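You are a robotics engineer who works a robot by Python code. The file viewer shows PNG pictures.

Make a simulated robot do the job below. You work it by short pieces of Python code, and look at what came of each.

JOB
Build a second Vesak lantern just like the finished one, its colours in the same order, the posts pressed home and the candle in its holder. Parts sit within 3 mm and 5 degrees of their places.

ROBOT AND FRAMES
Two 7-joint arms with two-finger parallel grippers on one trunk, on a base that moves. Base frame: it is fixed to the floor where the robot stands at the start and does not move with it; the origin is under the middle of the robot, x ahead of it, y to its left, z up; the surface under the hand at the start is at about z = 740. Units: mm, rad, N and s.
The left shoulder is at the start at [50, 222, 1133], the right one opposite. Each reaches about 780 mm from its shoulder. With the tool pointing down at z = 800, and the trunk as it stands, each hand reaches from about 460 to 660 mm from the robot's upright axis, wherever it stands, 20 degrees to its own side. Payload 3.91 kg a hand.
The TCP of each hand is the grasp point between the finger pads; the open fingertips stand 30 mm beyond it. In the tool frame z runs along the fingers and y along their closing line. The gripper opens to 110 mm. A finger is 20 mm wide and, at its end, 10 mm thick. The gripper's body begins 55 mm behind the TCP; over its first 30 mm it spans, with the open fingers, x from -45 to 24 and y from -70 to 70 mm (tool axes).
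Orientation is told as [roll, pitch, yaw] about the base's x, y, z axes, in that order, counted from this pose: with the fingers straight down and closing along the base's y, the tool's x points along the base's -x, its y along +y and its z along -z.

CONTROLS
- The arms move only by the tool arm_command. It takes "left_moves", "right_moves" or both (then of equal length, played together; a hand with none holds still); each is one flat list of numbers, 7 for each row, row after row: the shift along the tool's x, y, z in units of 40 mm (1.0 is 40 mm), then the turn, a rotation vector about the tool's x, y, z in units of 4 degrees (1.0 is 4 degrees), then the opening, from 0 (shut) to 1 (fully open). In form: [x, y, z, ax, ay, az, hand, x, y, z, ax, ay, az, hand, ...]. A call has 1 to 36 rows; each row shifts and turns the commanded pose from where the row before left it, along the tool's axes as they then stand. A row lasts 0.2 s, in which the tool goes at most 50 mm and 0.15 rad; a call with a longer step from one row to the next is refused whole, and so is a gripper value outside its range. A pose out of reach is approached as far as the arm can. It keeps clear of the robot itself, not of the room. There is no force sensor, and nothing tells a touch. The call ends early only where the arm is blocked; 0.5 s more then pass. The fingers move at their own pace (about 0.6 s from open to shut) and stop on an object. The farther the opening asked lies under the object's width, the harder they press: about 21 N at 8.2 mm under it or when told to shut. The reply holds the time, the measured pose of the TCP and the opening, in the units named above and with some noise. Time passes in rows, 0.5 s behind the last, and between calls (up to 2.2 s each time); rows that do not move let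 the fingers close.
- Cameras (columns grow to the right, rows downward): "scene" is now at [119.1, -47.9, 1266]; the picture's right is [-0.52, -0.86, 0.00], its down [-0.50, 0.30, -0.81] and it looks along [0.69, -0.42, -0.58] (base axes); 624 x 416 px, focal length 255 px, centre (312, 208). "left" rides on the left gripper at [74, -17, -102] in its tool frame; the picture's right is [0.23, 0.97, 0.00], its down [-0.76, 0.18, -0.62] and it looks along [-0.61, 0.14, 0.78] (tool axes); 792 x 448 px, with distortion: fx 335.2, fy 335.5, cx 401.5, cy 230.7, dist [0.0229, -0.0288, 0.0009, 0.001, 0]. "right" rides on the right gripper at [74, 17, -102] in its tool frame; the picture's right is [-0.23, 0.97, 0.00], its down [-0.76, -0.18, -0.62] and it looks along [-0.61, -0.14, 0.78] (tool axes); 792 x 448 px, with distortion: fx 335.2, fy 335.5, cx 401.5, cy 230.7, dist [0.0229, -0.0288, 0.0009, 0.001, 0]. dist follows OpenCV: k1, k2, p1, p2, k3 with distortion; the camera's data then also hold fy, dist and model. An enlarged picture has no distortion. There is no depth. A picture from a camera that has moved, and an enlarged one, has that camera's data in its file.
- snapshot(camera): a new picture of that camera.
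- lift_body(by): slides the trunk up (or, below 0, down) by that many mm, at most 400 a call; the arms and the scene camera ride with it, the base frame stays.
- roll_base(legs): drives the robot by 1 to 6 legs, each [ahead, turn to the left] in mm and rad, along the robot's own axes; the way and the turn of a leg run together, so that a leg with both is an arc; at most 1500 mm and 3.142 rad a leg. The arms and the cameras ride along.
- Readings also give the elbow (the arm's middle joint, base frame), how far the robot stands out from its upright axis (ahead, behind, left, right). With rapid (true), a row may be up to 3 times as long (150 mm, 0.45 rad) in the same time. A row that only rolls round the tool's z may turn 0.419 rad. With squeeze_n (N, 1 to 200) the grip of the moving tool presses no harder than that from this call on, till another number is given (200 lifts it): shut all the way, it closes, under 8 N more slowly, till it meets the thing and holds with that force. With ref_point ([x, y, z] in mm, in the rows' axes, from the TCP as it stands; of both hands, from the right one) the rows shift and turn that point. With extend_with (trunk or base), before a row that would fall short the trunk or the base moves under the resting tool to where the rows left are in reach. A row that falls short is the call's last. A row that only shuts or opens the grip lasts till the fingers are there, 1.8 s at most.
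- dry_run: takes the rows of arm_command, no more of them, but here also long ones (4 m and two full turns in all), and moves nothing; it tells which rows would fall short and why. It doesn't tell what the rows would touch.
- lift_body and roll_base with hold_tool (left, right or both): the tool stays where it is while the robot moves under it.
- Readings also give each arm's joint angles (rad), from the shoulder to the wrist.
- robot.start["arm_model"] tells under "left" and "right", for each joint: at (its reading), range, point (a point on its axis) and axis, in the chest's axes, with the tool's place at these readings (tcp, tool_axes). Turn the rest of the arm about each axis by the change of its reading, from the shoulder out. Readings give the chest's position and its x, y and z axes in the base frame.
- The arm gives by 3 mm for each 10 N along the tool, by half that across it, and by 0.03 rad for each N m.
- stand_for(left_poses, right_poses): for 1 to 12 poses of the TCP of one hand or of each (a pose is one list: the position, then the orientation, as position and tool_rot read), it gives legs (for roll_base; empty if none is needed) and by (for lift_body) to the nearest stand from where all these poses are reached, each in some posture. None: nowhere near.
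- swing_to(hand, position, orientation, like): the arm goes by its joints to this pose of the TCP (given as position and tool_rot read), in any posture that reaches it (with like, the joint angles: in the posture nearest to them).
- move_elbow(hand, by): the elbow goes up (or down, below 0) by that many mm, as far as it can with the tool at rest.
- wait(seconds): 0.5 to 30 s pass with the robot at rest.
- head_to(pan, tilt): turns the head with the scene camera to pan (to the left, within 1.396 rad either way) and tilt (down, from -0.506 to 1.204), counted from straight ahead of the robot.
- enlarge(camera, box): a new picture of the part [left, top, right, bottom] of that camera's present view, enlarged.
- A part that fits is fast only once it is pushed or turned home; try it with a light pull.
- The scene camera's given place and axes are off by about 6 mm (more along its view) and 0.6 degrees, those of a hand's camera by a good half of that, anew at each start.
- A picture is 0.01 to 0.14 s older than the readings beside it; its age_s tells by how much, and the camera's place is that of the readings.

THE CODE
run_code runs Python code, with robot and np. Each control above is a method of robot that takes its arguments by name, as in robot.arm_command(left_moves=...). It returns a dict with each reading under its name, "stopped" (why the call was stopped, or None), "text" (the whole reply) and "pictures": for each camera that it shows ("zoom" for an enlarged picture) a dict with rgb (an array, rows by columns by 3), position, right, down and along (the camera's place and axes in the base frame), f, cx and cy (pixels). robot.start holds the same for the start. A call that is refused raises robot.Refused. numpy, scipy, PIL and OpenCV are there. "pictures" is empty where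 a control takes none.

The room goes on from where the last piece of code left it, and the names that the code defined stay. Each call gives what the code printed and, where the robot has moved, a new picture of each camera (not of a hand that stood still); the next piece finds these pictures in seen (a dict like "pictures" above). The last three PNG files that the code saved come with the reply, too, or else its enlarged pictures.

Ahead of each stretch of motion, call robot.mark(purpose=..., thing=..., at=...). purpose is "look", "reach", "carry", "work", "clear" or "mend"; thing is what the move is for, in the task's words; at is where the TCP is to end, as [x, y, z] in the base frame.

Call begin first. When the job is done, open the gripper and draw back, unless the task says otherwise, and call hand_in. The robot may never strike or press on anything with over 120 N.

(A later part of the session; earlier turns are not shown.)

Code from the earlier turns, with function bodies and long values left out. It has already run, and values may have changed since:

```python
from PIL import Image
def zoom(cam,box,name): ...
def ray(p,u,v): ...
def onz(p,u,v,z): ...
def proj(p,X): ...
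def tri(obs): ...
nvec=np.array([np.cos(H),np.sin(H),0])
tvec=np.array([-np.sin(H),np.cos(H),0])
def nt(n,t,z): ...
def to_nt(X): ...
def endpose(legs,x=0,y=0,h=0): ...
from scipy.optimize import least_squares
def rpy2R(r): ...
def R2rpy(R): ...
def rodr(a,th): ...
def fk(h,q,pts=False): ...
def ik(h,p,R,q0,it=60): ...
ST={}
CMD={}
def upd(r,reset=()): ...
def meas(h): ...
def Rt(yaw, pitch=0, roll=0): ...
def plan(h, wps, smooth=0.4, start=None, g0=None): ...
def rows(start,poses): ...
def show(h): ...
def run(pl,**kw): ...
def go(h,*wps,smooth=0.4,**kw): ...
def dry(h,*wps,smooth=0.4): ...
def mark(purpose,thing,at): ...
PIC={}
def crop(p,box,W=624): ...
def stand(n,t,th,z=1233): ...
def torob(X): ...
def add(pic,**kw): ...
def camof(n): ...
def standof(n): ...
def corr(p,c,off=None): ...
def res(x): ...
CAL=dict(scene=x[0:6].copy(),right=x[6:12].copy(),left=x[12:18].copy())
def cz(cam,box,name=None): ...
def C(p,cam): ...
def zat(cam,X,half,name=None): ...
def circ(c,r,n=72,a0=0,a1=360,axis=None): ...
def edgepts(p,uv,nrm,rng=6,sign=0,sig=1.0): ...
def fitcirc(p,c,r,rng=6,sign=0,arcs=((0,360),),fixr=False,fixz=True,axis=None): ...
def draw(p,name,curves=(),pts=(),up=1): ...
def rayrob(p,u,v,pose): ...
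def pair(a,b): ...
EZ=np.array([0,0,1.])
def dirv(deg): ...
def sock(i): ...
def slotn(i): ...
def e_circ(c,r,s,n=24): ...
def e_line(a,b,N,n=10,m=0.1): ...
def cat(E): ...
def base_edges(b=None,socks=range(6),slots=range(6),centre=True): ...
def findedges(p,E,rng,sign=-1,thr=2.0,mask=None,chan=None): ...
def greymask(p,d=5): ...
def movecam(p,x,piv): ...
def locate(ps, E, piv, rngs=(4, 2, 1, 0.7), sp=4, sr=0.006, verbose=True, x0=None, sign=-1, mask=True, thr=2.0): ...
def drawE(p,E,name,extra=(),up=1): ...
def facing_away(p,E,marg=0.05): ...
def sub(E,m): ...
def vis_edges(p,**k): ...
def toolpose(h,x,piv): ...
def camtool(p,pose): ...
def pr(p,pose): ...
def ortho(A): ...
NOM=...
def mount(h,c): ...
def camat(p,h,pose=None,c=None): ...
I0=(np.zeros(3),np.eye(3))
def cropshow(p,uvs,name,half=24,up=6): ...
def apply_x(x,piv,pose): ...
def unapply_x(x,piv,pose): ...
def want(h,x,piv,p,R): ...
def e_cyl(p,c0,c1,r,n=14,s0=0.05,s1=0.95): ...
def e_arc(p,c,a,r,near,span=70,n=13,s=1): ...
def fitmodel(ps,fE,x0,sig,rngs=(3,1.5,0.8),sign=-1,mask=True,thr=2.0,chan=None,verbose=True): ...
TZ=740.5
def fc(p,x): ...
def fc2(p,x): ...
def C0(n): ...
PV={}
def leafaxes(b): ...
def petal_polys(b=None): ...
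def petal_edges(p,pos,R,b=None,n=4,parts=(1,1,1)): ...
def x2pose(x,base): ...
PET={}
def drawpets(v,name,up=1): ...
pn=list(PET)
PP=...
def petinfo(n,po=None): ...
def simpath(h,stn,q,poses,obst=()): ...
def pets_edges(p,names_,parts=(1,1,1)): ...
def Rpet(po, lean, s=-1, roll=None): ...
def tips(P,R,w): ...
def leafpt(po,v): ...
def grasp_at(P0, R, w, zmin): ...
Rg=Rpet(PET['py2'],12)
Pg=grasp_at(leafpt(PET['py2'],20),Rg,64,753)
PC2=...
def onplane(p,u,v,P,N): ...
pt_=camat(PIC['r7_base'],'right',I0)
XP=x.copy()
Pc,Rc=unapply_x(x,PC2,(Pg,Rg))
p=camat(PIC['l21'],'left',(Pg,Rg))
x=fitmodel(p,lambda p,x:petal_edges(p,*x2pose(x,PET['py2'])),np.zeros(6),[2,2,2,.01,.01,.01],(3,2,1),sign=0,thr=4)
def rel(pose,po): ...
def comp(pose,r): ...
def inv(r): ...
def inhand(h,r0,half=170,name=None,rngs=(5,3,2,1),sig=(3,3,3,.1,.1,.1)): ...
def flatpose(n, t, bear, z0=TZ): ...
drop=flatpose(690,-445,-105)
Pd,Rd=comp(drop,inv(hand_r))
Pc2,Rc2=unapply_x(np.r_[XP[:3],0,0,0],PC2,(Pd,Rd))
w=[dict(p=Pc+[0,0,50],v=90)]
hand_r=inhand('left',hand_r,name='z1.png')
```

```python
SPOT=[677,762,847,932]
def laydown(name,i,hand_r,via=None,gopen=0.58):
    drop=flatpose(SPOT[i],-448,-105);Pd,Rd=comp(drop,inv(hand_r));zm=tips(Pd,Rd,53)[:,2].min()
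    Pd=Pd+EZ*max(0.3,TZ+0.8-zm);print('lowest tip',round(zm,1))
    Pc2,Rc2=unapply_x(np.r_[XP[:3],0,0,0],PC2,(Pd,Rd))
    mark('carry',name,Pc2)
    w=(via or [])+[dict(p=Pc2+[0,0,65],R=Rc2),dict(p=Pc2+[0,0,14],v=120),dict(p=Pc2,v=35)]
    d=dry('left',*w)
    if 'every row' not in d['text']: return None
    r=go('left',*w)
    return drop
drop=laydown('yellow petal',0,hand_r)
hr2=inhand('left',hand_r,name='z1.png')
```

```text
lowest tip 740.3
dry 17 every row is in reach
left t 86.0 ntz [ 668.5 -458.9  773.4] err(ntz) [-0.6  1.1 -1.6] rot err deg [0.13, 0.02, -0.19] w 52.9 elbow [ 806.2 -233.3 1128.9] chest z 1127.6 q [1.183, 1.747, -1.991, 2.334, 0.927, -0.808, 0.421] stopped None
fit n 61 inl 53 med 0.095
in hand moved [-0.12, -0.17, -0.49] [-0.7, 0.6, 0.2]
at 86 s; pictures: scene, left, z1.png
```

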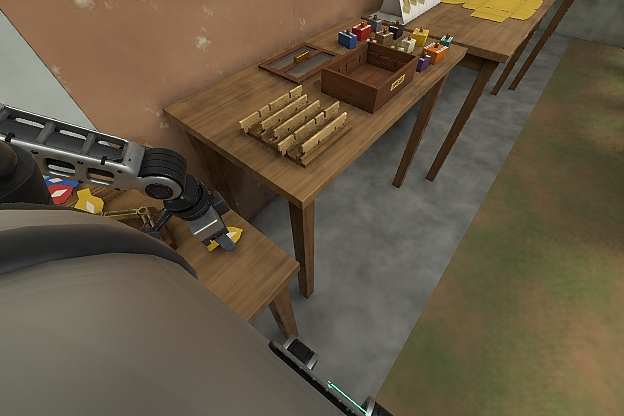

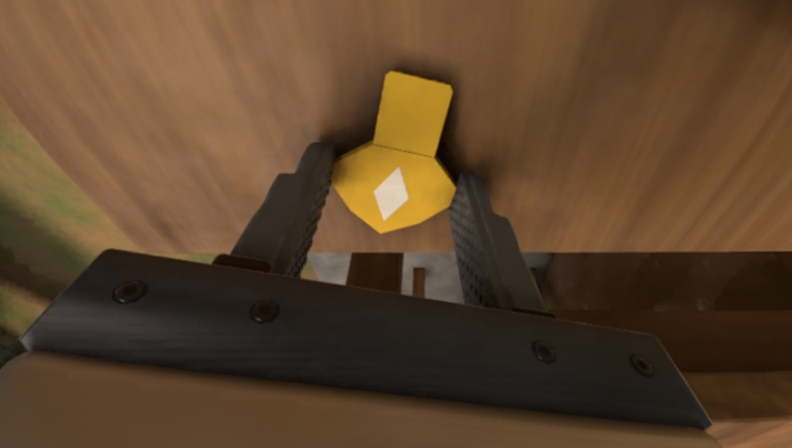

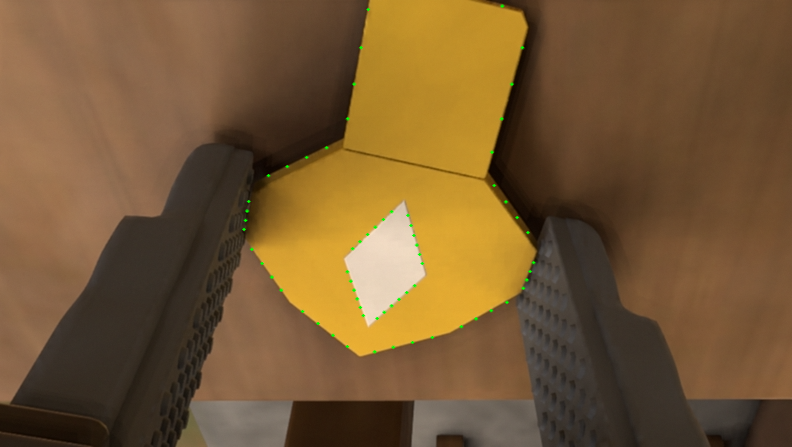

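```python
def release_and_note(name,hr):
    r=go('left',dict(g=0.58,T=0.1),smooth=0)
    h3=inhand('left',hr)
    pose=apply_x(np.r_[XP[:3],0,0,0],PC2,CMD['left']);PET[name]=comp(pose,h3);petinfo(name)
mark('clear','yellow petal',CMD['left'][0]+[0,0,60])
release_and_note('py2',hr2)
Rg=Rpet(PET['py1'],12);Pg=grasp_at(leafpt(PET['py1'],19.5),Rg,64,748.9)
print([to_nt(t).round(1).tolist() for t in tips(Pg,Rg,64)])
pl20=movecam(camat(PIC['l20'],'left',(Pc+[0,0,0],Rc)),np.zeros(6),PC2)
Pc,Rc=unapply_x(np.r_[XP[:3],0,0,0],PC2,(Pg,Rg))
mark('reach','yellow petal',Pc)
p0=CMD['left'][0]
w=[dict(p=p0+[0,0,25],v=100),dict(p=p0+[0,0,100]+40*nvec),dict(p=Pc+[0,0,85]-20*tvec,R=Rc,w=0.72),dict(p=Pc+[0,0,45],v=120)]
d=dry('left',*w,dict(p=Pc))
if 'every row' in d['text']:
    r=go('left',*w)
    PIC['l22']=zat('left',leafpt(PET['py1'],10),200)
    p=camat(PIC['l22'],'left');PC3=leafpt(PET['py1'],20)
    x=locate(p,pets_edges(p,['py1']),PC3,(5,3,2,1),sign=0,mask=True,sr=0.004,x0=np.r_[XP[:3],0,0,0])
    drawE(movecam(p,x,PC3),pets_edges(p,pn),'z1.png',[tips(Pg,Rg,64)])
    PIC['l22_pr1']=zoom('left',[60,0,420,200],'z2.png');pose22=apply_x(x,PC3,CMD['left'])
```

```text
left t 86.6 ntz [ 669.3 -459.1  774.2] err(ntz) [ 0.2  0.8 -0.8] rot err deg [0.13, 0.02, -0.19] w 63.9 elbow [ 806.2 -233.3 1128.9] chest z 1127.6 q [1.183, 1.745, -1.99, 2.33, 0.932, -0.808, 0.417] stopped None
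fit n 63 inl 59 med 0.079
in hand moved [0.33, -0.6, 1.95] [-0.1, -0.3, 0.1]
py2 joint [ 676.2 -447.8  748.8] tip [ 661.3 -503.5  741. ] wide [ 643.5 -465.9  744.9] [ 695.5 -480.   745.7] stem end [ 694.1 -427.3  741.6] [ 671.3 -421.2  741.2] bearing -105 stem pitch 17 roll -1
[[972.0, -273.7, 759.8], [991.0, -278.4, 763.9], [974.0, -264.0, 761.3], [993.0, -268.7, 765.4], [958.8, -335.6, 750.4], [977.8, -340.3, 754.5], [956.7, -345.3, 748.9], [975.7, -350.0, 753.0]]
dry 20 every row is in reach
left t 90.7 ntz [ 964.3 -304.2  832.4] err(ntz) [ 0.9  1.9 -0.7] rot err deg [0.25, 0.12, 0.04] w 63.9 elbow [ 761.8 -137.  1167.2] chest z 1127.7 q [1.234, 2.133, -1.84, 1.684, 1.403, -0.972, -2.244] stopped None
locate n 65 inl 60 med 0.082 shift [4.47, -3.3, -0.69] rot [0.09, 0.07, -0.03]
at 91 s; pictures: scene, left, z1.png, z2.png
```

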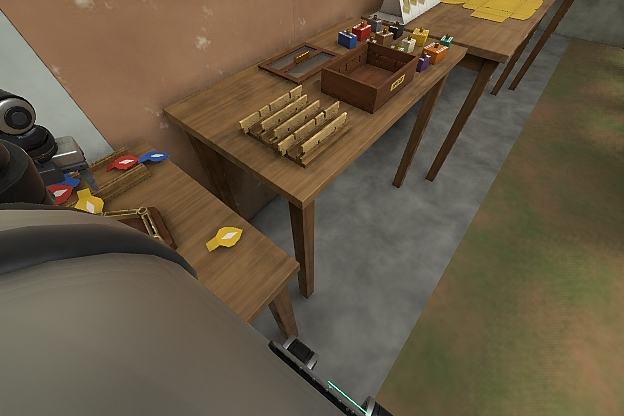

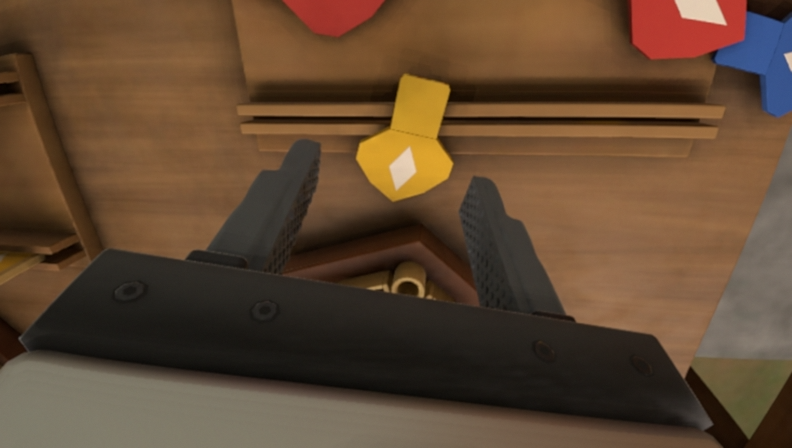

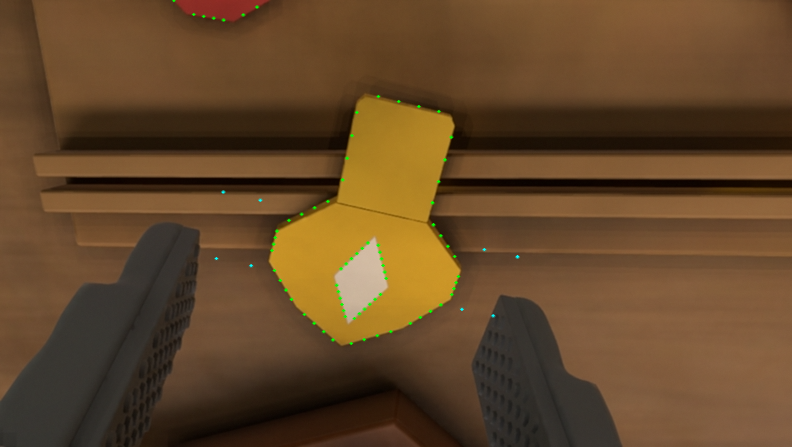

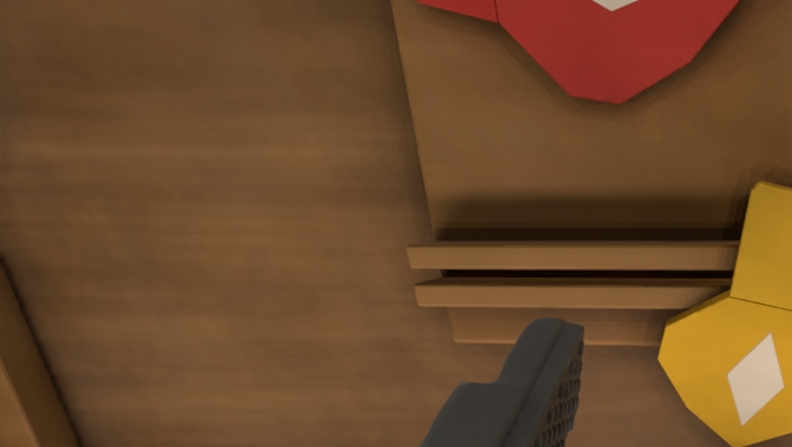

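```python
p=camat(PIC['l22'],'left',pose22)
for uv in [(60,211),(600,216),(60,191),(60,177),(60,154)]: print('rail',to_nt(onz(p,*uv,766)))
for uv in [(100,246),(600,253)]: print('floor edge',to_nt(onz(p,*uv,752)))
p20=camat(PIC['l20'],'left');
Rg=Rpet(PET['py1'],10);Pg=grasp_at(leafpt(PET['py1'],22.5),Rg,62,749)
print([to_nt(t).round(1).tolist() for t in tips(Pg,Rg,62)])
```

```text
rail [ 986.8 -221.9  766. ]
rail [ 989.7 -367.8  766. ]
rail [ 992.2 -222.9  766. ]
rail [ 995.9 -223.6  766. ]
rail [1001.8 -224.7  766. ]
floor edge [ 974.4 -224.9  752. ]
floor edge [ 977.4 -372.9  752. ]
[[968.9, -274.1, 759.6], [988.0, -278.7, 763.0], [970.9, -264.4, 761.1], [990.1, -269.0, 764.5], [956.1, -334.0, 750.5], [975.2, -338.6, 753.9], [954.0, -343.7, 749.0], [973.2, -348.3, 752.4]]
at 91 s; pictures: none, as the robot has not moved
```

```python
Rg=Rpet(PET['py1'],14);Pg=grasp_at(leafpt(PET['py1'],25.5),Rg,62,746.5)
print([to_nt(t).round(1).tolist() for t in tips(Pg,Rg,62)])
Pc,Rc=unapply_x(x,PC3,(Pg,Rg))
r=go('left',dict(p=Pc+[0,0,20],R=Rc,v=100,g=0.565),dict(p=Pc,v=50))
r=go('left',dict(g=0,T=0.1),smooth=0)
hand_r=rel((Pg,Rg),PET['py1'])
mark('carry','yellow petal',nt(762,-465,775))
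r=go('left',dict(p=Pc+[0,0,55],v=100))
hand_r=inhand('left',hand_r,name='z1.png')
```

```text
[[966.7, -273.2, 757.1], [985.6, -278.0, 761.9], [968.8, -263.6, 758.6], [987.6, -268.3, 763.4], [954.0, -333.2, 748.0], [972.8, -337.9, 752.8], [951.9, -342.9, 746.5], [970.7, -347.6, 751.3]]
left t 92.2 ntz [ 959.1 -303.6  784. ] err(ntz) [ 1.8  1.3 -0.4] rot err deg [-0.14, -0.07, 0.18] w 62.1 elbow [ 775.4 -154.6 1161.9] chest z 1127.7 q [1.236, 2.056, -2.011, 1.665, 1.3, -0.791, -2.101] stopped None
left t 93.2 ntz [ 958.8 -303.2  784. ] err(ntz) [ 1.5  1.7 -0.4] rot err deg [-0.14, -0.07, 0.18] w 53.2 elbow [ 772.6 -151.9 1158.8] chest z 1127.7 q [1.236, 2.058, -2.011, 1.667, 1.3, -0.789, -2.1] stopped None
left t 94.5 ntz [ 957.1 -304.6  839.1] err(ntz) [-0.1  0.3 -0.3] rot err deg [-0.14, -0.07, 0.18] w 53.1 elbow [ 751.6 -132.3 1181.9] chest z 1126.3 q [1.199, 2.171, -1.817, 1.758, 1.356, -0.942, -2.183] stopped None
fit n 61 inl 60 med 0.074
in hand moved [0.31, -0.42, -2.14] [-0.6, 0.8, -0.1]
at 95 s; pictures: scene, left, z1.png
```

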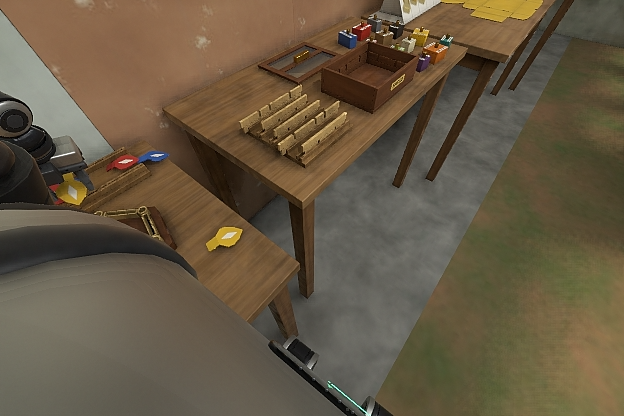

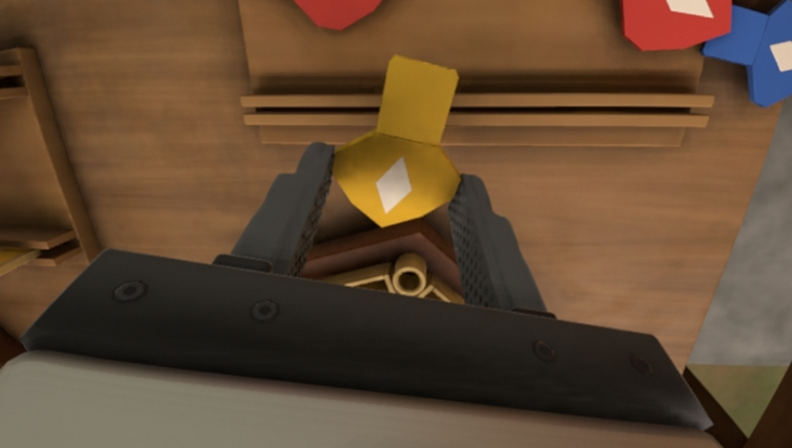

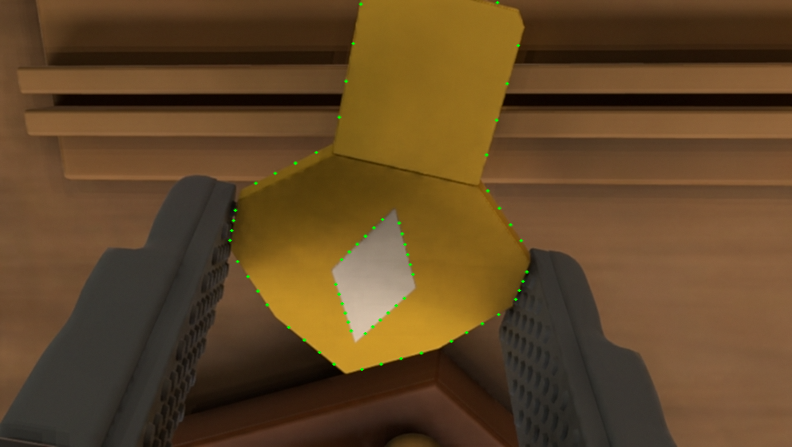

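```python
drop=laydown('yellow petal',1,hand_r)
hr2=inhand('left',hand_r)
mark('clear','yellow petal',CMD['left'][0]+[0,0,60])
release_and_note('py1',hr2)
# plan the stem grip of the red petal that lies on the blue one
po=PET['pr1'];print('roll',np.degrees(np.arcsin(po[1][2,0])))
for lean,roll in ((0,-15),(-8,-15),(-8,-18),(-15,-20)):
    Rg=Rpet(po,lean,roll=roll);P0=po[0]+po[1]@[0,0,-12.5];Pg=grasp_at(P0,Rg,30,753.5)
    hr=rel((Pg,Rg),po)
    print(lean,roll,[to_nt(t).round(1).tolist() for t in tips(Pg,Rg,30)])
    print('  stem corners in tool',[(hr[0]+hr[1]@c).round(1).tolist() for c in petal_polys()[2]], 'leaf',[(hr[0]+hr[1]@c).round(1).tolist() for c in petal_polys()[0][[1,7]]])
```

```text
lowest tip 740.5
dry 19 every row is in reach
left t 98.7 ntz [ 752.8 -464.3  774.7] err(ntz) [ 0.1  0.5 -0.1] rot err deg [0.34, 0.04, -0.21] w 53.1 elbow [ 797.  -203.7 1135.9] chest z 1126.8 q [1.323, 1.845, -2.019, 2.096, 1.271, -0.785, -0.045] stopped None
fit n 57 inl 57 med 0.067
in hand moved [0.27, -0.1, -0.71] [-0.0, 0.5, 0.0]
left t 99.3 ntz [ 752.8 -464.3  774.6] err(ntz) [ 0.1  0.5 -0.2] rot err deg [0.34, 0.04, -0.21] w 63.9 elbow [ 797.  -203.7 1135.9] chest z 1126.8 q [1.323, 1.845, -2.019, 2.096, 1.271, -0.785, -0.045] stopped None
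fit n 63 inl 59 med 0.082
in hand moved [-0.42, 0.02, 2.69] [-0.9, -0.2, 0.3]
py1 joint [ 761.8 -448.4  748.1] tip [ 746.8 -504.1  740.4] wide [ 729.  -466.5  744.2] [ 781.1 -480.6  745.1] stem end [ 779.7 -428.   740.9] [ 756.9 -421.8  740.5] bearing -105 stem pitch 17 roll -1
roll -21.77023023834824
0 -15 [[1049.2, -244.7, 756.1], [1051.2, -224.9, 756.1], [1039.6, -243.8, 753.5], [1041.6, -223.9, 753.5], [1078.0, -247.7, 763.9], [1080.0, -227.8, 763.9], [1087.6, -248.7, 766.4], [1089.6, -228.8, 766.4]]
  stem corners in tool [[-11.7, 11.2, 21.9], [12.2, 12.3, 30.9], [12.2, -11.2, 33.7], [-11.7, -12.2, 24.7]] leaf [[-26.0, -26.3, 27.3], [-26.0, 25.4, 21.2]]
-8 -15 [[1048.5, -244.7, 758.8], [1051.2, -225.1, 756.1], [1038.8, -243.7, 756.2], [1041.6, -224.1, 753.5], [1077.3, -247.7, 766.5], [1080.0, -228.0, 763.9], [1086.9, -248.6, 769.1], [1089.6, -229.0, 766.4]]
  stem corners in tool [[-12.4, 11.2, 25.0], [12.5, 12.3, 30.5], [12.9, -11.2, 33.3], [-12.0, -12.2, 27.8]] leaf [[-25.8, -26.3, 32.3], [-26.7, 25.4, 26.2]]
-8 -18 [[1048.3, -244.5, 759.2], [1051.1, -224.9, 756.6], [1038.8, -243.5, 756.1], [1041.7, -223.9, 753.5], [1076.7, -247.4, 768.5], [1079.5, -227.8, 765.9], [1086.1, -248.4, 771.6], [1089.0, -228.8, 769.0]]
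  stem corners in tool [[-12.3, 11.5, 26.9], [12.6, 12.1, 32.5], [12.8, -11.5, 34.0], [-12.1, -12.1, 28.4]] leaf [[-26.0, -26.2, 32.3], [-26.5, 25.8, 28.9]]
-15 -20 [[1047.4, -243.6, 761.8], [1051.1, -224.5, 756.9], [1038.0, -242.6, 758.4], [1041.7, -223.6, 753.5], [1075.4, -246.4, 772.0], [1079.1, -227.4, 767.2], [1084.8, -247.4, 775.5], [1088.5, -228.4, 770.6]]
  stem corners in tool [[-12.5, 11.7, 30.9], [12.9, 11.9, 33.4], [13.1, -11.7, 34.2], [-12.3, -11.9, 31.7]] leaf [[-25.8, -26.1, 36.7], [-26.2, 25.9, 35.1]]
at 99 s; pictures: scene, left, 206_zoom.png, 209_zoom.png
```

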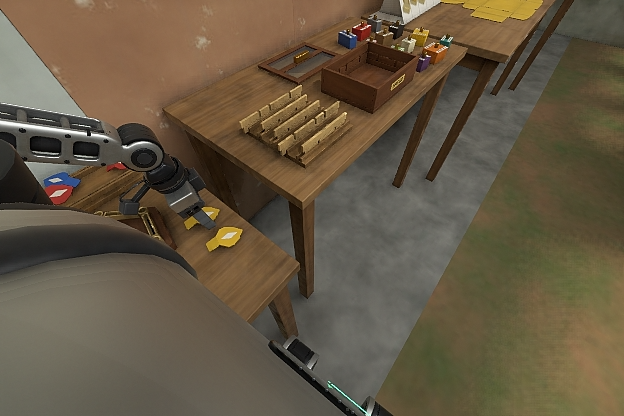

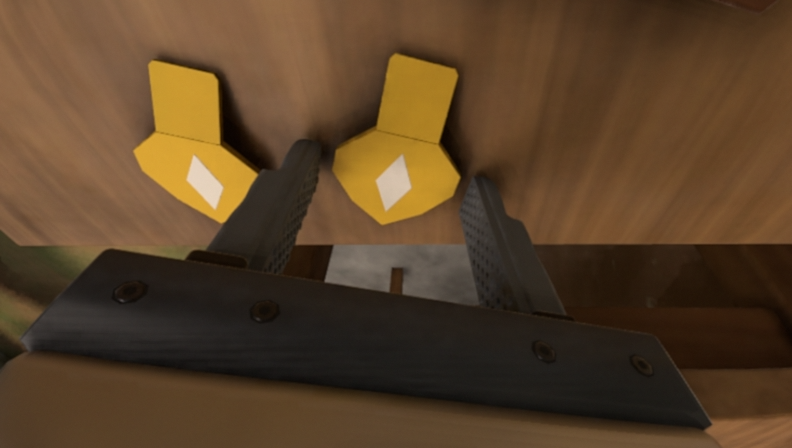

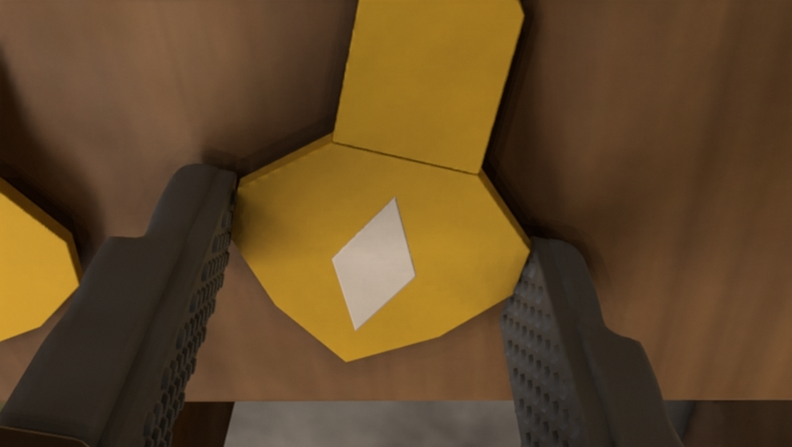

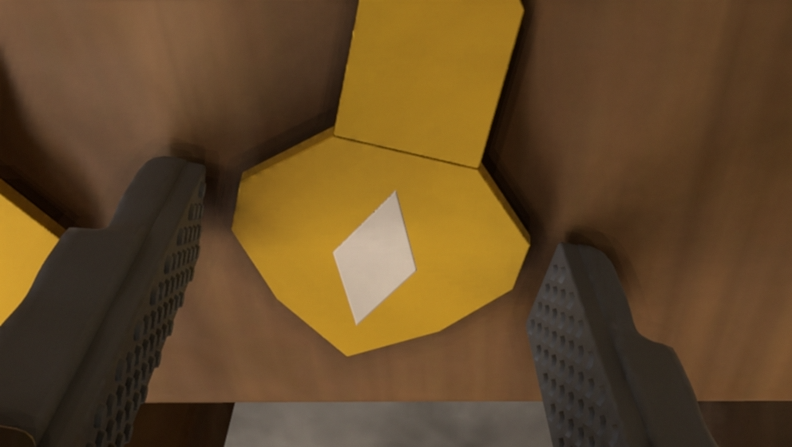

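```python
po=PET['pr1'];Rg=Rpet(po,0,roll=-15);Pg=grasp_at(po[0]+po[1]@[0,0,-13.2],Rg,30,753.3)
Pc,Rc=unapply_x(np.r_[XP[:3],0,0,0],PC2,(Pg,Rg))
mark('reach','red petal',Pc)
p0=CMD['left'][0]
w=[dict(p=p0+[0,0,25],v=100),dict(p=p0+[0,0,95]+40*nvec),dict(p=Pc-Rc[:,2]*85,R=Rc,g=0.29),dict(p=Pc-Rc[:,2]*45,v=120)]
d=dry('left',*w,dict(p=Pc))
if 'every row' in d['text']:
    r=go('left',*w)
    PIC['l23']=zat('left',leafpt(PET['pr1'],10),200)
    p=camat(PIC['l23'],'left');PC3=PET['pr1'][0]
    x=locate(p,pets_edges(p,['pr1','pb1']),PC3,(5,3,2,1),sign=0,mask=True,sr=0.004,x0=np.r_[XP[:3],0,0,0])
    drawE(movecam(p,x,PC3),pets_edges(p,pn),'z1.png',[tips(Pg,Rg,30)])
    pose23=apply_x(x,PC3,CMD['left'])
```

```text
dry 17 every row is in reach
left t 103.0 ntz [1042.3 -227.8  835.7] err(ntz) [1.3 2.  1.6] rot err deg [0.06, 0.04, -0.01] w 32.1 elbow [ 747.8 -111.3 1126.4] chest z 1125.8 q [1.522, 2.201, -1.957, 1.271, 1.607, -0.939, -1.112] stopped None
locate n 62 inl 52 med 0.118 shift [5.91, -2.94, -1.31] rot [0.06, 0.05, -0.21]
at 103 s; pictures: scene, left, z1.png
```

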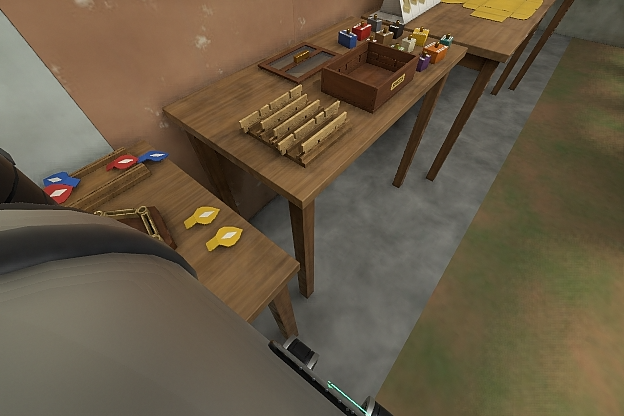

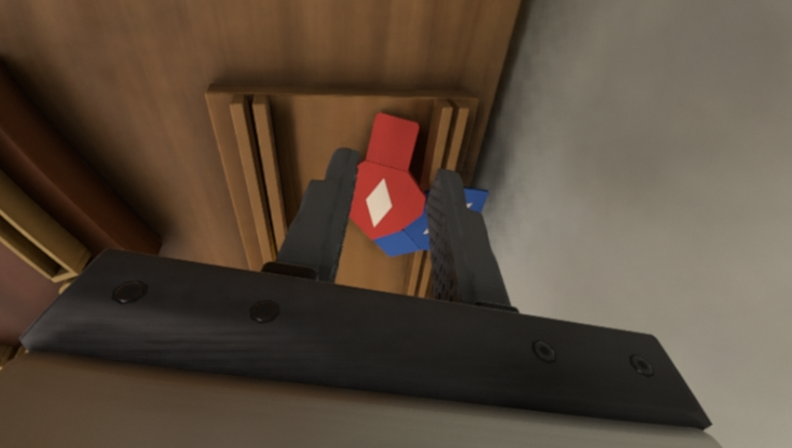

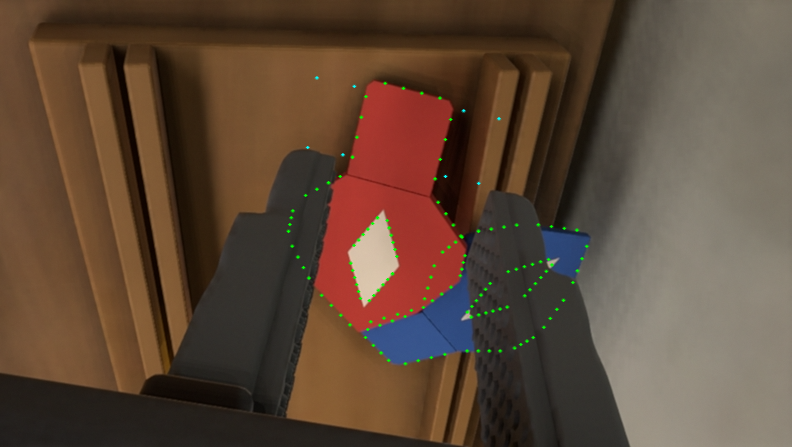

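```python
Rg=Rpet(po,0,roll=-16.5);Pg=grasp_at(po[0]+po[1]@[0,0,-13.2],Rg,30,753.0)
Pc,Rc=unapply_x(x,PC3,(Pg,Rg));XP1=x.copy()
r=go('left',dict(p=Pc-Rc[:,2]*18,R=Rc,v=90,g=0.273),dict(p=Pc,v=40))
hand_r=inhand('left',rel((Pg,Rg),po),name='z2.png',sig=(2,2,2,.02,.02,.02))
r=go('left',dict(g=0,T=0.1),smooth=0)
hand_r=inhand('left',hand_r,name='z3.png')
```

```text
left t 104.5 ntz [1050.9 -231.7  789.6] err(ntz) [ 0.6  0.2 -0.6] rot err deg [0.18, 0.1, -0.05] w 30.4 elbow [ 757.7 -129.  1105.6] chest z 1125.8 q [1.635, 2.135, -2.147, 1.171, 1.611, -0.815, -1.119] stopped None
fit n 50 inl 49 med 0.049
in hand moved [0.71, -0.14, -0.05] [-1.8, 0.5, -0.7]
left t 105.6 ntz [1050.7 -231.8  789.6] err(ntz) [ 0.5  0.  -0.6] rot err deg [0.18, 0.1, -0.16] w 23.0 elbow [ 757.7 -129.  1105.6] chest z 1125.8 q [1.635, 2.135, -2.147, 1.173, 1.611, -0.815, -1.119] stopped None
fit n 43 inl 41 med 0.016
in hand moved [0.04, 0.23, 0.31] [0.7, 0.2, -1.5]
at 106 s; pictures: scene, left, z2.png, z3.png
```

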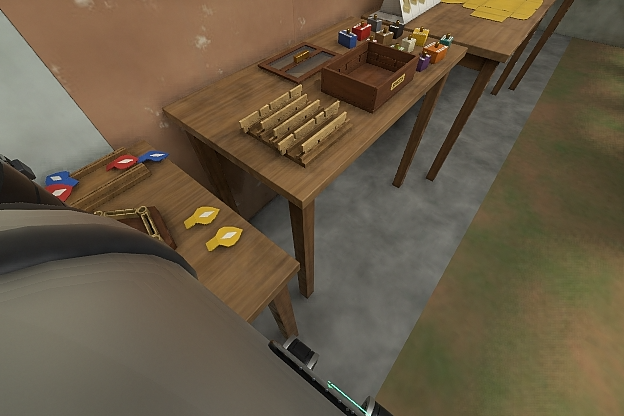

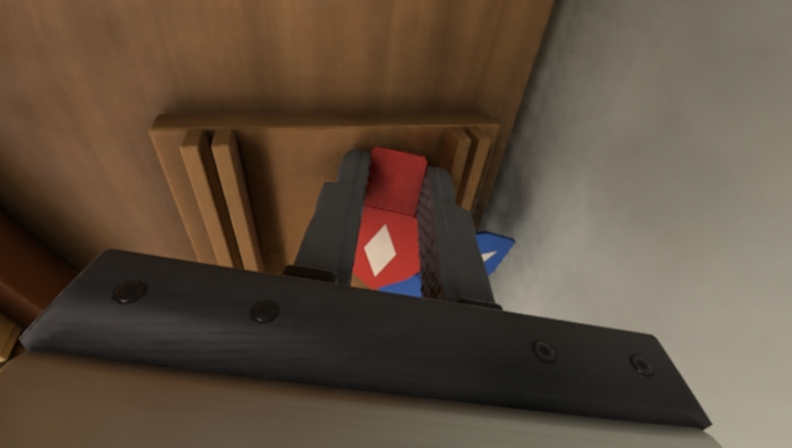

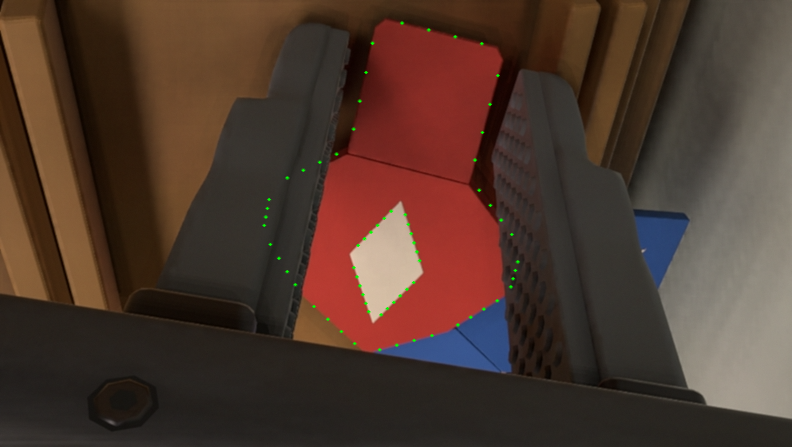

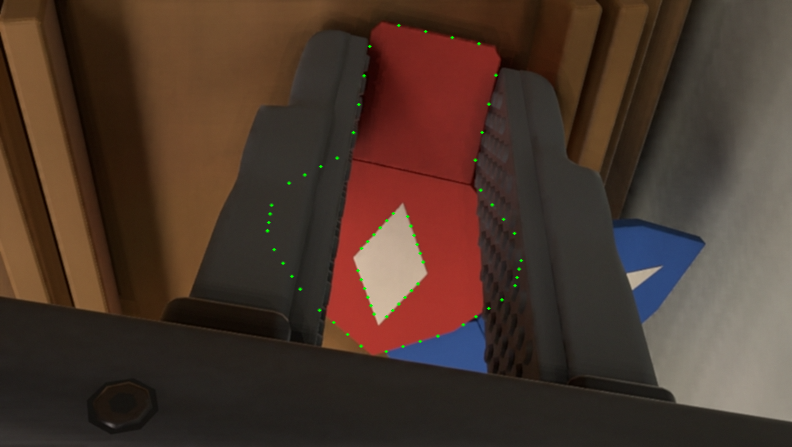

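```python
mark('carry','red petal',nt(847,-435,775))
r=go('left',dict(p=Pc+[0,0,15],v=50),dict(p=Pc+[0,0,60]-10*nvec,v=110))
hand_r=inhand('left',hand_r,name='z1.png')
pose=apply_x(XP1,PC3,CMD['left'])
PIC['l24']=zoom('left',[330,120,560,320],'z2.png')
```

```text
left t 107.2 ntz [1039.7 -229.5  850.4] err(ntz) [-0.6  2.3  0.2] rot err deg [0.18, 0.1, -0.05] w 23.0 elbow [ 744.1 -106.9 1136.1] chest z 1125.8 q [1.471, 2.229, -1.899, 1.328, 1.587, -0.937, -1.072] stopped None
fit n 37 inl 37 med 0.02
in hand moved [0.58, -0.1, -0.79] [0.3, 0.3, -0.1]
at 107 s; pictures: scene, left, z1.png, z2.png
```

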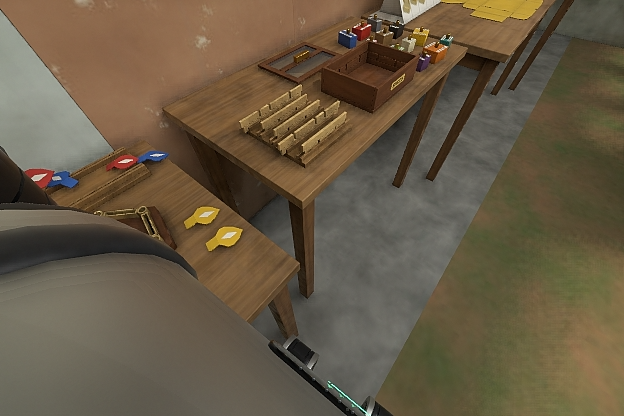

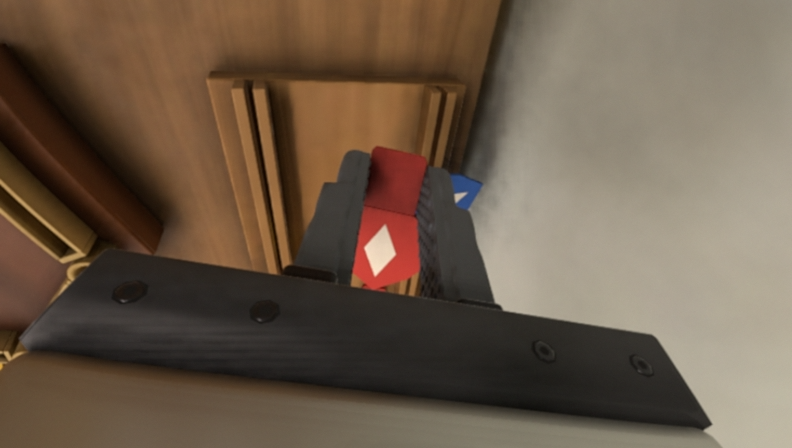

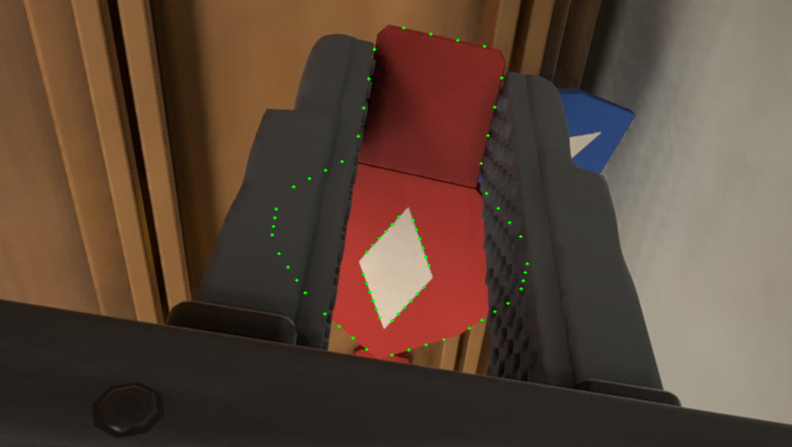

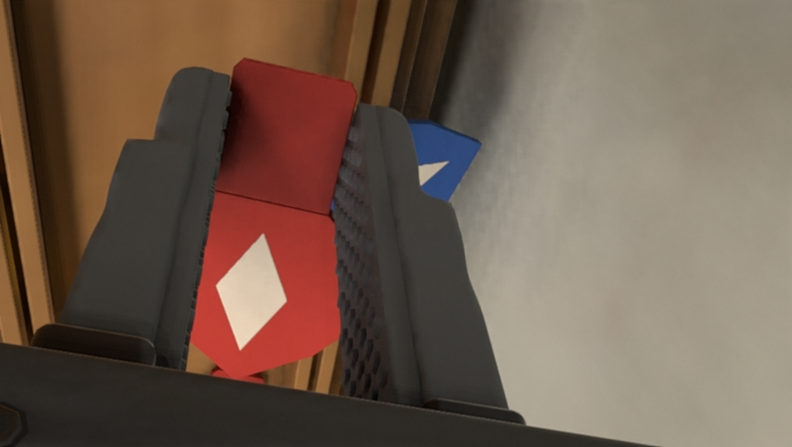

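```python
TZ=739.8
def laydown(name,i,hand_r,via=None):
    drop=flatpose(SPOT[i],-448,-105,TZ);Pd,Rd=comp(drop,inv(hand_r));zm=tips(Pd,Rd,ST['left_width'])[:,2].min()
    Pd=Pd+EZ*max(0.2,TZ+0.6-zm);print('lowest tip',round(zm,1))
    Pc2,Rc2=unapply_x(np.r_[XP[:3],0,0,0],PC2,(Pd,Rd))
    mark('carry',name,Pc2)
    w=(via or [])+[dict(p=Pc2+[0,0,65],R=Rc2),dict(p=Pc2+[0,0,14],v=120),dict(p=Pc2,v=35)]
    d=dry('left',*w)
    if 'every row' not in d['text']: return None
    r=go('left',*w)
    return drop
drop=laydown('red petal',2,hand_r)
hr2=inhand('left',hand_r,name='z1.png')
```

```text
lowest tip 739.1
dry 14 every row is in reach
left t 110.3 ntz [ 848.8 -434.2  774.1] err(ntz) [ 0.4  1.2 -0.8] rot err deg [0.03, -0.07, 0.12] w 23.0 elbow [ 802.9 -222.9 1133. ] chest z 1126.3 q [1.321, 1.791, -1.944, 1.71, 1.627, -1.044, -0.527] stopped None
fit n 37 inl 37 med 0.014
in hand moved [-0.79, 0.03, 0.94] [-0.1, -0.4, -0.0]
at 110 s; pictures: scene, left, z1.png
```

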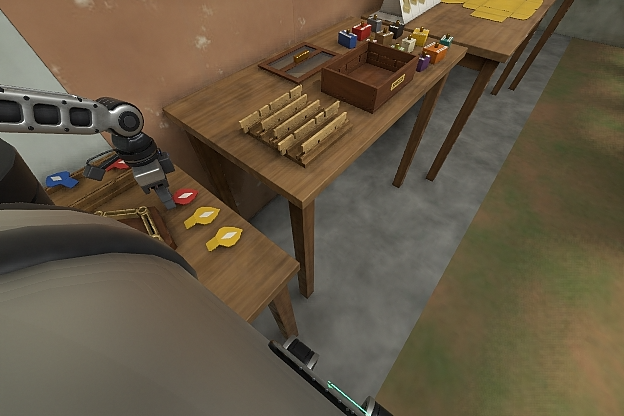

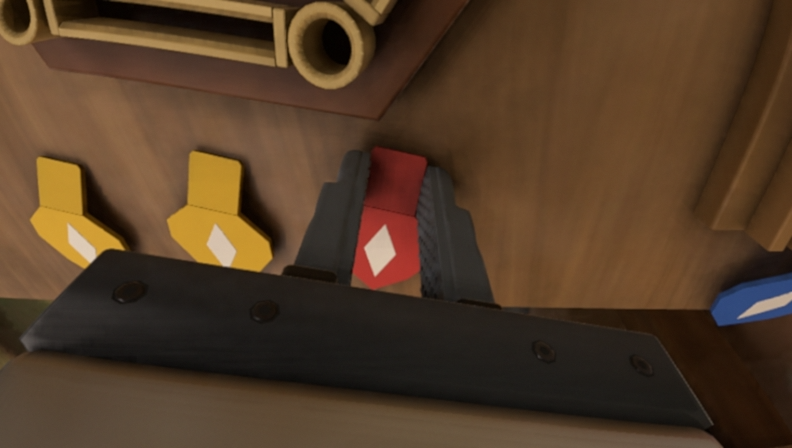

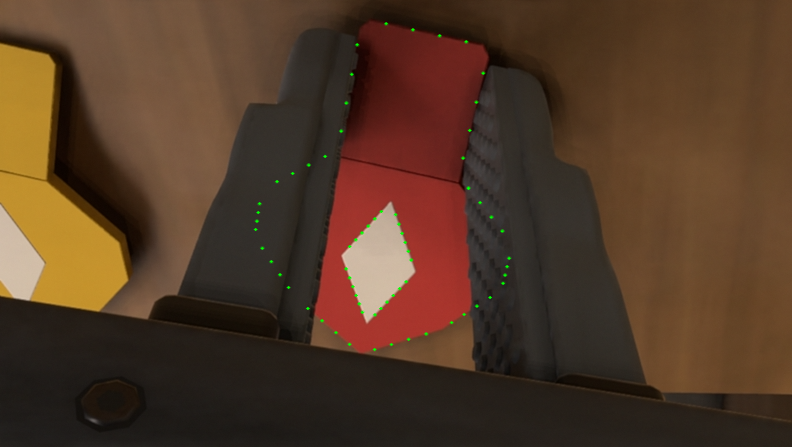

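```python
def release_and_note(name,hr,g=0.58):
    r=go('left',dict(g=g,T=0.1),smooth=0)
    h3=inhand('left',hr)
    pose=apply_x(np.r_[XP[:3],0,0,0],PC2,CMD['left']);PET[name]=comp(pose,h3);petinfo(name)
mark('clear','red petal',CMD['left'][0]+[0,0,60])
release_and_note('pr1',hr2,0.33)
# wall: vertical seam between the green and the brown wall, from two views
def hline(p,u,v):
    o,d=ray(p,u,v);return to_nt(o)[:2],to_nt(d)[:2]/np.linalg.norm(d[:2])
Ls=[hline(PV['s3_pet'],393,108),hline(PV['r6_pet'],302,410),hline(PV['s17_p'],341,60),hline(PV['l13_p'],200,340),hline(PV['l17_p'],409,370),hline(PV['s2_pet'],390,115)]
A=sum(np.eye(2)-np.outer(d,d) for o,d in Ls);b=sum((np.eye(2)-np.outer(d,d))@o for o,d in Ls);X=np.linalg.solve(A,b);print('wall seam',X,[round(float(np.cross(d,X-o)),1) for o,d in Ls])
def body(P,R): return np.array([P+R@[x,y,z] for x in(-45,24) for y in(-72,72) for z in(-55,-85)])
for lean in (-15,-25,-35):
    Rg=Rpet(PET['pb1'],lean);Pg=grasp_at(leafpt(PET['pb1'],18),Rg,64,761.5)
    print(lean,to_nt(Pg),'max n of body',max(to_nt(b)[0] for b in body(Pg,Rg)).round(1),[to_nt(t).round(1).tolist() for t in tips(Pg,Rg,64)])
```

```text
left t 111.1 ntz [ 849.1 -434.3  773.9] err(ntz) [ 0.7  1.1 -1. ] rot err deg [0.03, -0.07, 0.12] w 36.0 elbow [ 802.9 -222.9 1133. ] chest z 1126.3 q [1.321, 1.789, -1.944, 1.709, 1.627, -1.044, -0.529] stopped None
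fit n 50 inl 50 med 0.045
in hand moved [0.33, 0.11, 0.43] [-0.0, 0.8, 0.0]
pr1 joint [ 846.9 -448.4  748.4] tip [ 831.9 -504.1  740.5] wide [ 814.1 -466.4  744.8] [ 866.2 -480.5  744.9] stem end [ 864.7 -427.8  741.1] [ 841.9 -421.7  741.1] bearing -105 stem pitch 17 roll -0
wall seam [1162.4 -436.7] [-0.2, 0.7, -1.0, 0.8, -0.2, -0.0]
-15 [1091.8 -295.   794.2] max n of body 1158.3 [[1125.8, -309.8, 768.6], [1110.7, -321.9, 763.4], [1132.0, -317.7, 768.9], [1116.9, -329.7, 763.7], [1086.1, -259.6, 766.9], [1071.1, -271.7, 761.8], [1079.9, -251.7, 766.7], [1064.9, -263.8, 761.5]]
-25 [1087.9 -298.   794. ] max n of body 1145.2 [[1125.2, -310.2, 771.9], [1111.1, -321.6, 763.4], [1131.4, -318.0, 772.1], [1117.3, -329.4, 763.7], [1085.6, -259.9, 770.2], [1071.5, -271.3, 761.8], [1079.4, -252.1, 769.9], [1065.3, -263.5, 761.5]]
-35 [1083.9 -301.3  792.9] max n of body 1131.5 [[1124.0, -311.0, 774.9], [1111.3, -321.4, 763.4], [1130.2, -318.9, 775.2], [1117.5, -329.3, 763.7], [1084.3, -260.8, 773.2], [1071.7, -271.2, 761.8], [1078.1, -253.0, 773.0], [1065.5, -263.3, 761.5]]
at 111 s; pictures: scene, left, 235_zoom.png
```

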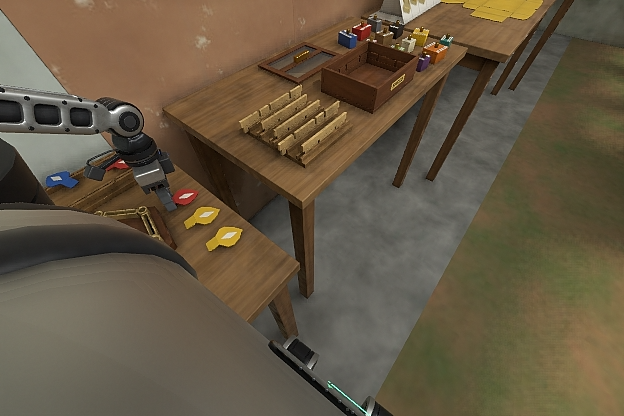

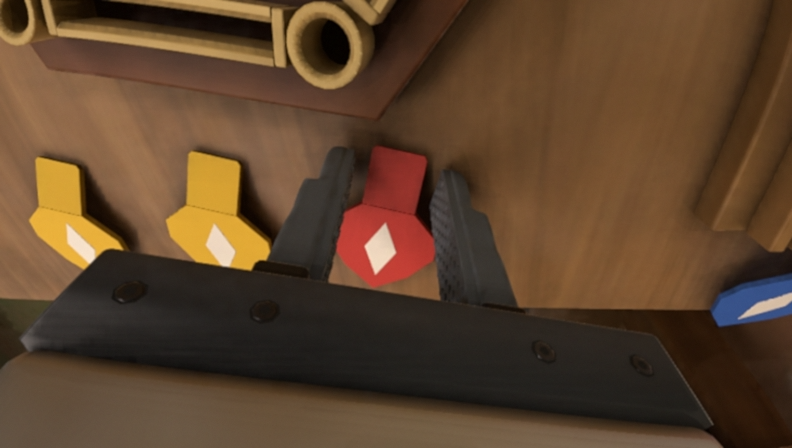

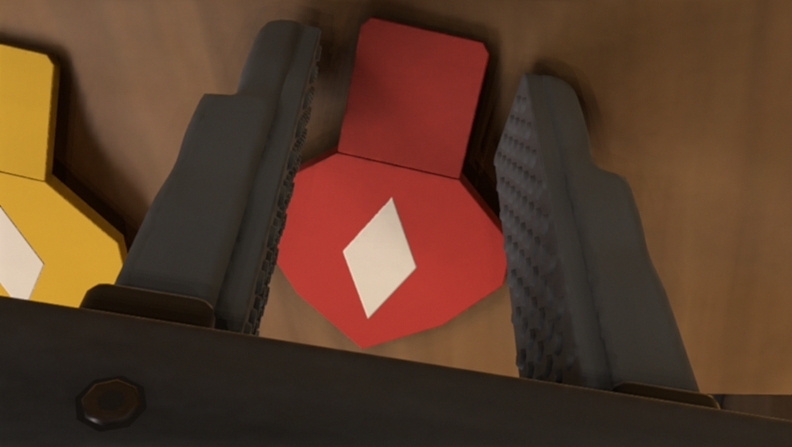

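```python
po=PET['pb1'];Rg=Rpet(po,-28);Pg=grasp_at(leafpt(po,23.6),Rg,64,762.0)
print(to_nt(Pg),'max n of body',max(to_nt(b)[0] for b in body(Pg,Rg)).round(1),[to_nt(t).round(1).tolist() for t in tips(Pg,Rg,64)])
Pc,Rc=unapply_x(np.r_[XP1[:3],0,0,0],PC2,(Pg,Rg))
mark('reach','blue petal',Pc)
p0=CMD['left'][0]
w=[dict(p=p0+[0,0,25],v=100),dict(p=p0+[0,0,95]+30*nvec),dict(p=Pc-Rc[:,2]*110,R=Rc,g=0.58,w=0.72),dict(p=Pc-Rc[:,2]*45,v=120)]
d=dry('left',*w,dict(p=Pc))
if 'every row' in d['text']:
    r=go('left',*w)
    PIC['l25']=zat('left',leafpt(po,10),200)
    p=camat(PIC['l25'],'left');PC3=leafpt(po,20)
    x=locate(p,pets_edges(p,['pb1']),PC3,(5,3,2,1),sign=0,mask=True,sr=0.004,x0=np.r_[XP1[:3],0,0,0])
    drawE(movecam(p,x,PC3),pets_edges(p,pn),'z1.png',[tips(Pg,Rg,64)])
```

```text
[1090.8 -295.7  794.3] max n of body 1145.2 [[1129.0, -307.1, 773.3], [1115.3, -318.2, 763.9], [1135.2, -315.0, 773.6], [1121.5, -326.1, 764.2], [1089.4, -256.9, 771.6], [1075.7, -268.0, 762.3], [1083.2, -249.0, 771.4], [1069.5, -260.2, 762.0]]
dry 27 every row is in reach
left t 116.7 ntz [1068.  -303.   833.8] err(ntz) [ 0.3  2.1 -1.5] rot err deg [-0.15, -0.16, 0.23] w 63.2 elbow [ 792.3 -189.7 1123.3] chest z 1125.9 q [1.471, 1.901, -1.972, 1.248, 1.223, -1.082, 1.696] stopped None
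locate n 18 inl 8 med 0.394 shift [1.86, -0.53, -1.85] rot [-0.01, -0.02, 0.0]
at 117 s; pictures: scene, left, z1.png
```

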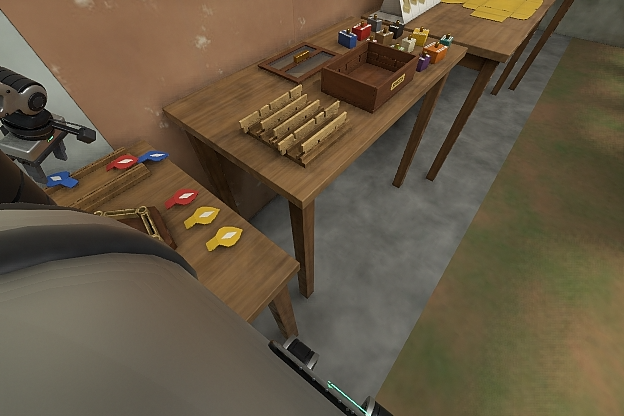

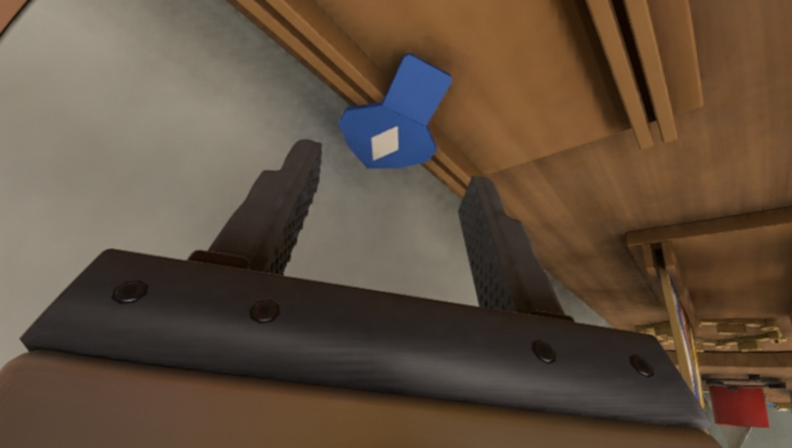

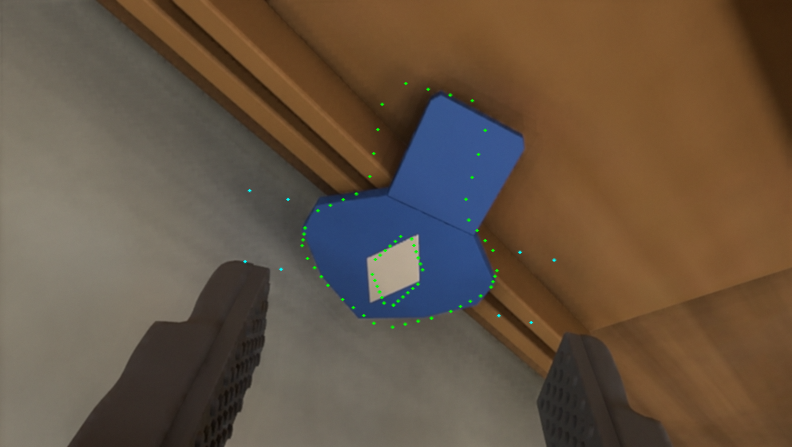

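```python
def pnp_petal(p,po,kp):
    leaf,dia,stem,ln=petal_polys();s=np.sign((po[1].T@(p['position']-po[0]))@ln)*PP['th']/2
    M=dict(d0=dia[0]+s*ln,dp=dia[1]+s*ln,d1=dia[2]+s*ln,dm=dia[3]+s*ln,tip=leaf[4]+s*ln,jp=leaf[0]+s*ln,jm=leaf[8]+s*ln,sm=stem[1]+[0,s,0],sp=stem[2]+[0,s,0])
    P=np.array([M[k] for k in kp]);uv=np.array(list(kp.values()),float)
    def f(x):
        q=x2pose(x,po);return np.r_[(proj(p,P@q[1].T+q[0])-uv).ravel()/2,x[:3]/15,x[3:]/0.4]
    s=least_squares(f,np.zeros(6),x_scale=[1,1,1,.02,.02,.02]);print('pnp rms',np.sqrt(np.mean(s.fun[:-6]**2)).round(2)*2);return x2pose(s.x,po)
XQ=np.r_[XP1[:3],0,0,0]
p=camat(PIC['l25'],'left',apply_x(XQ,PC2,CMD['left']))
print(proj(p,po[0]+po[1]@[20,0,0]))
kp=dict(d0=(418,235),dp=(420,281),d1=(371,302),dm=(367,259),tip=(358,317),jp=(474,235),jm=(388,195),sp=(526,138),sm=(434,93))
if proj(p,po[0]+po[1]@[20,0,0])[0,0]<420: kp={k.replace('p','#').replace('m','p').replace('#','m') if k!='tip' else k:v for k,v in kp.items()}
po2=pnp_petal(p,po,kp)
x=fitmodel(p,lambda p,x:petal_edges(p,*x2pose(x,po2)),np.zeros(6),[3,3,3,.1,.1,.1],(2,1,0.7),sign=0,mask=False,thr=4);po2=x2pose(x,po2);petinfo('pb1',po2)
ps=PIC['s25']=zoom('scene',[30,150,134,220],'z2.png')
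drawE(p,petal_edges(p,*po2),'z1.png')
for uv in [(205,0),(385,185),(500,283),(555,345),(98,0),(330,197)]:print(to_nt(onz(p,*uv,765.5)))
```

```text
[[352.7 182.9]]
pnp rms 0.98
fit n 68 inl 57 med 0.042
pb1 joint [1085.7 -300.1  769.6] tip [1138.1 -275.2  766.2] wide [1120.8 -313.3  767.2] [1097.8 -264.5  768.9] stem end [1058.9 -299.4  760.9] [1069.  -320.7  760.1] bearing 25 stem pitch 21 roll -2
[1090.7 -363.9  765.5]
[1093.  -310.7  765.5]
[1089.9 -264.9  765.5]
[1092.3 -229.5  765.5]
[1108.8 -376.8  765.5]
[1108.  -315.6  765.5]
at 117 s; pictures: z2.png, z1.png
```

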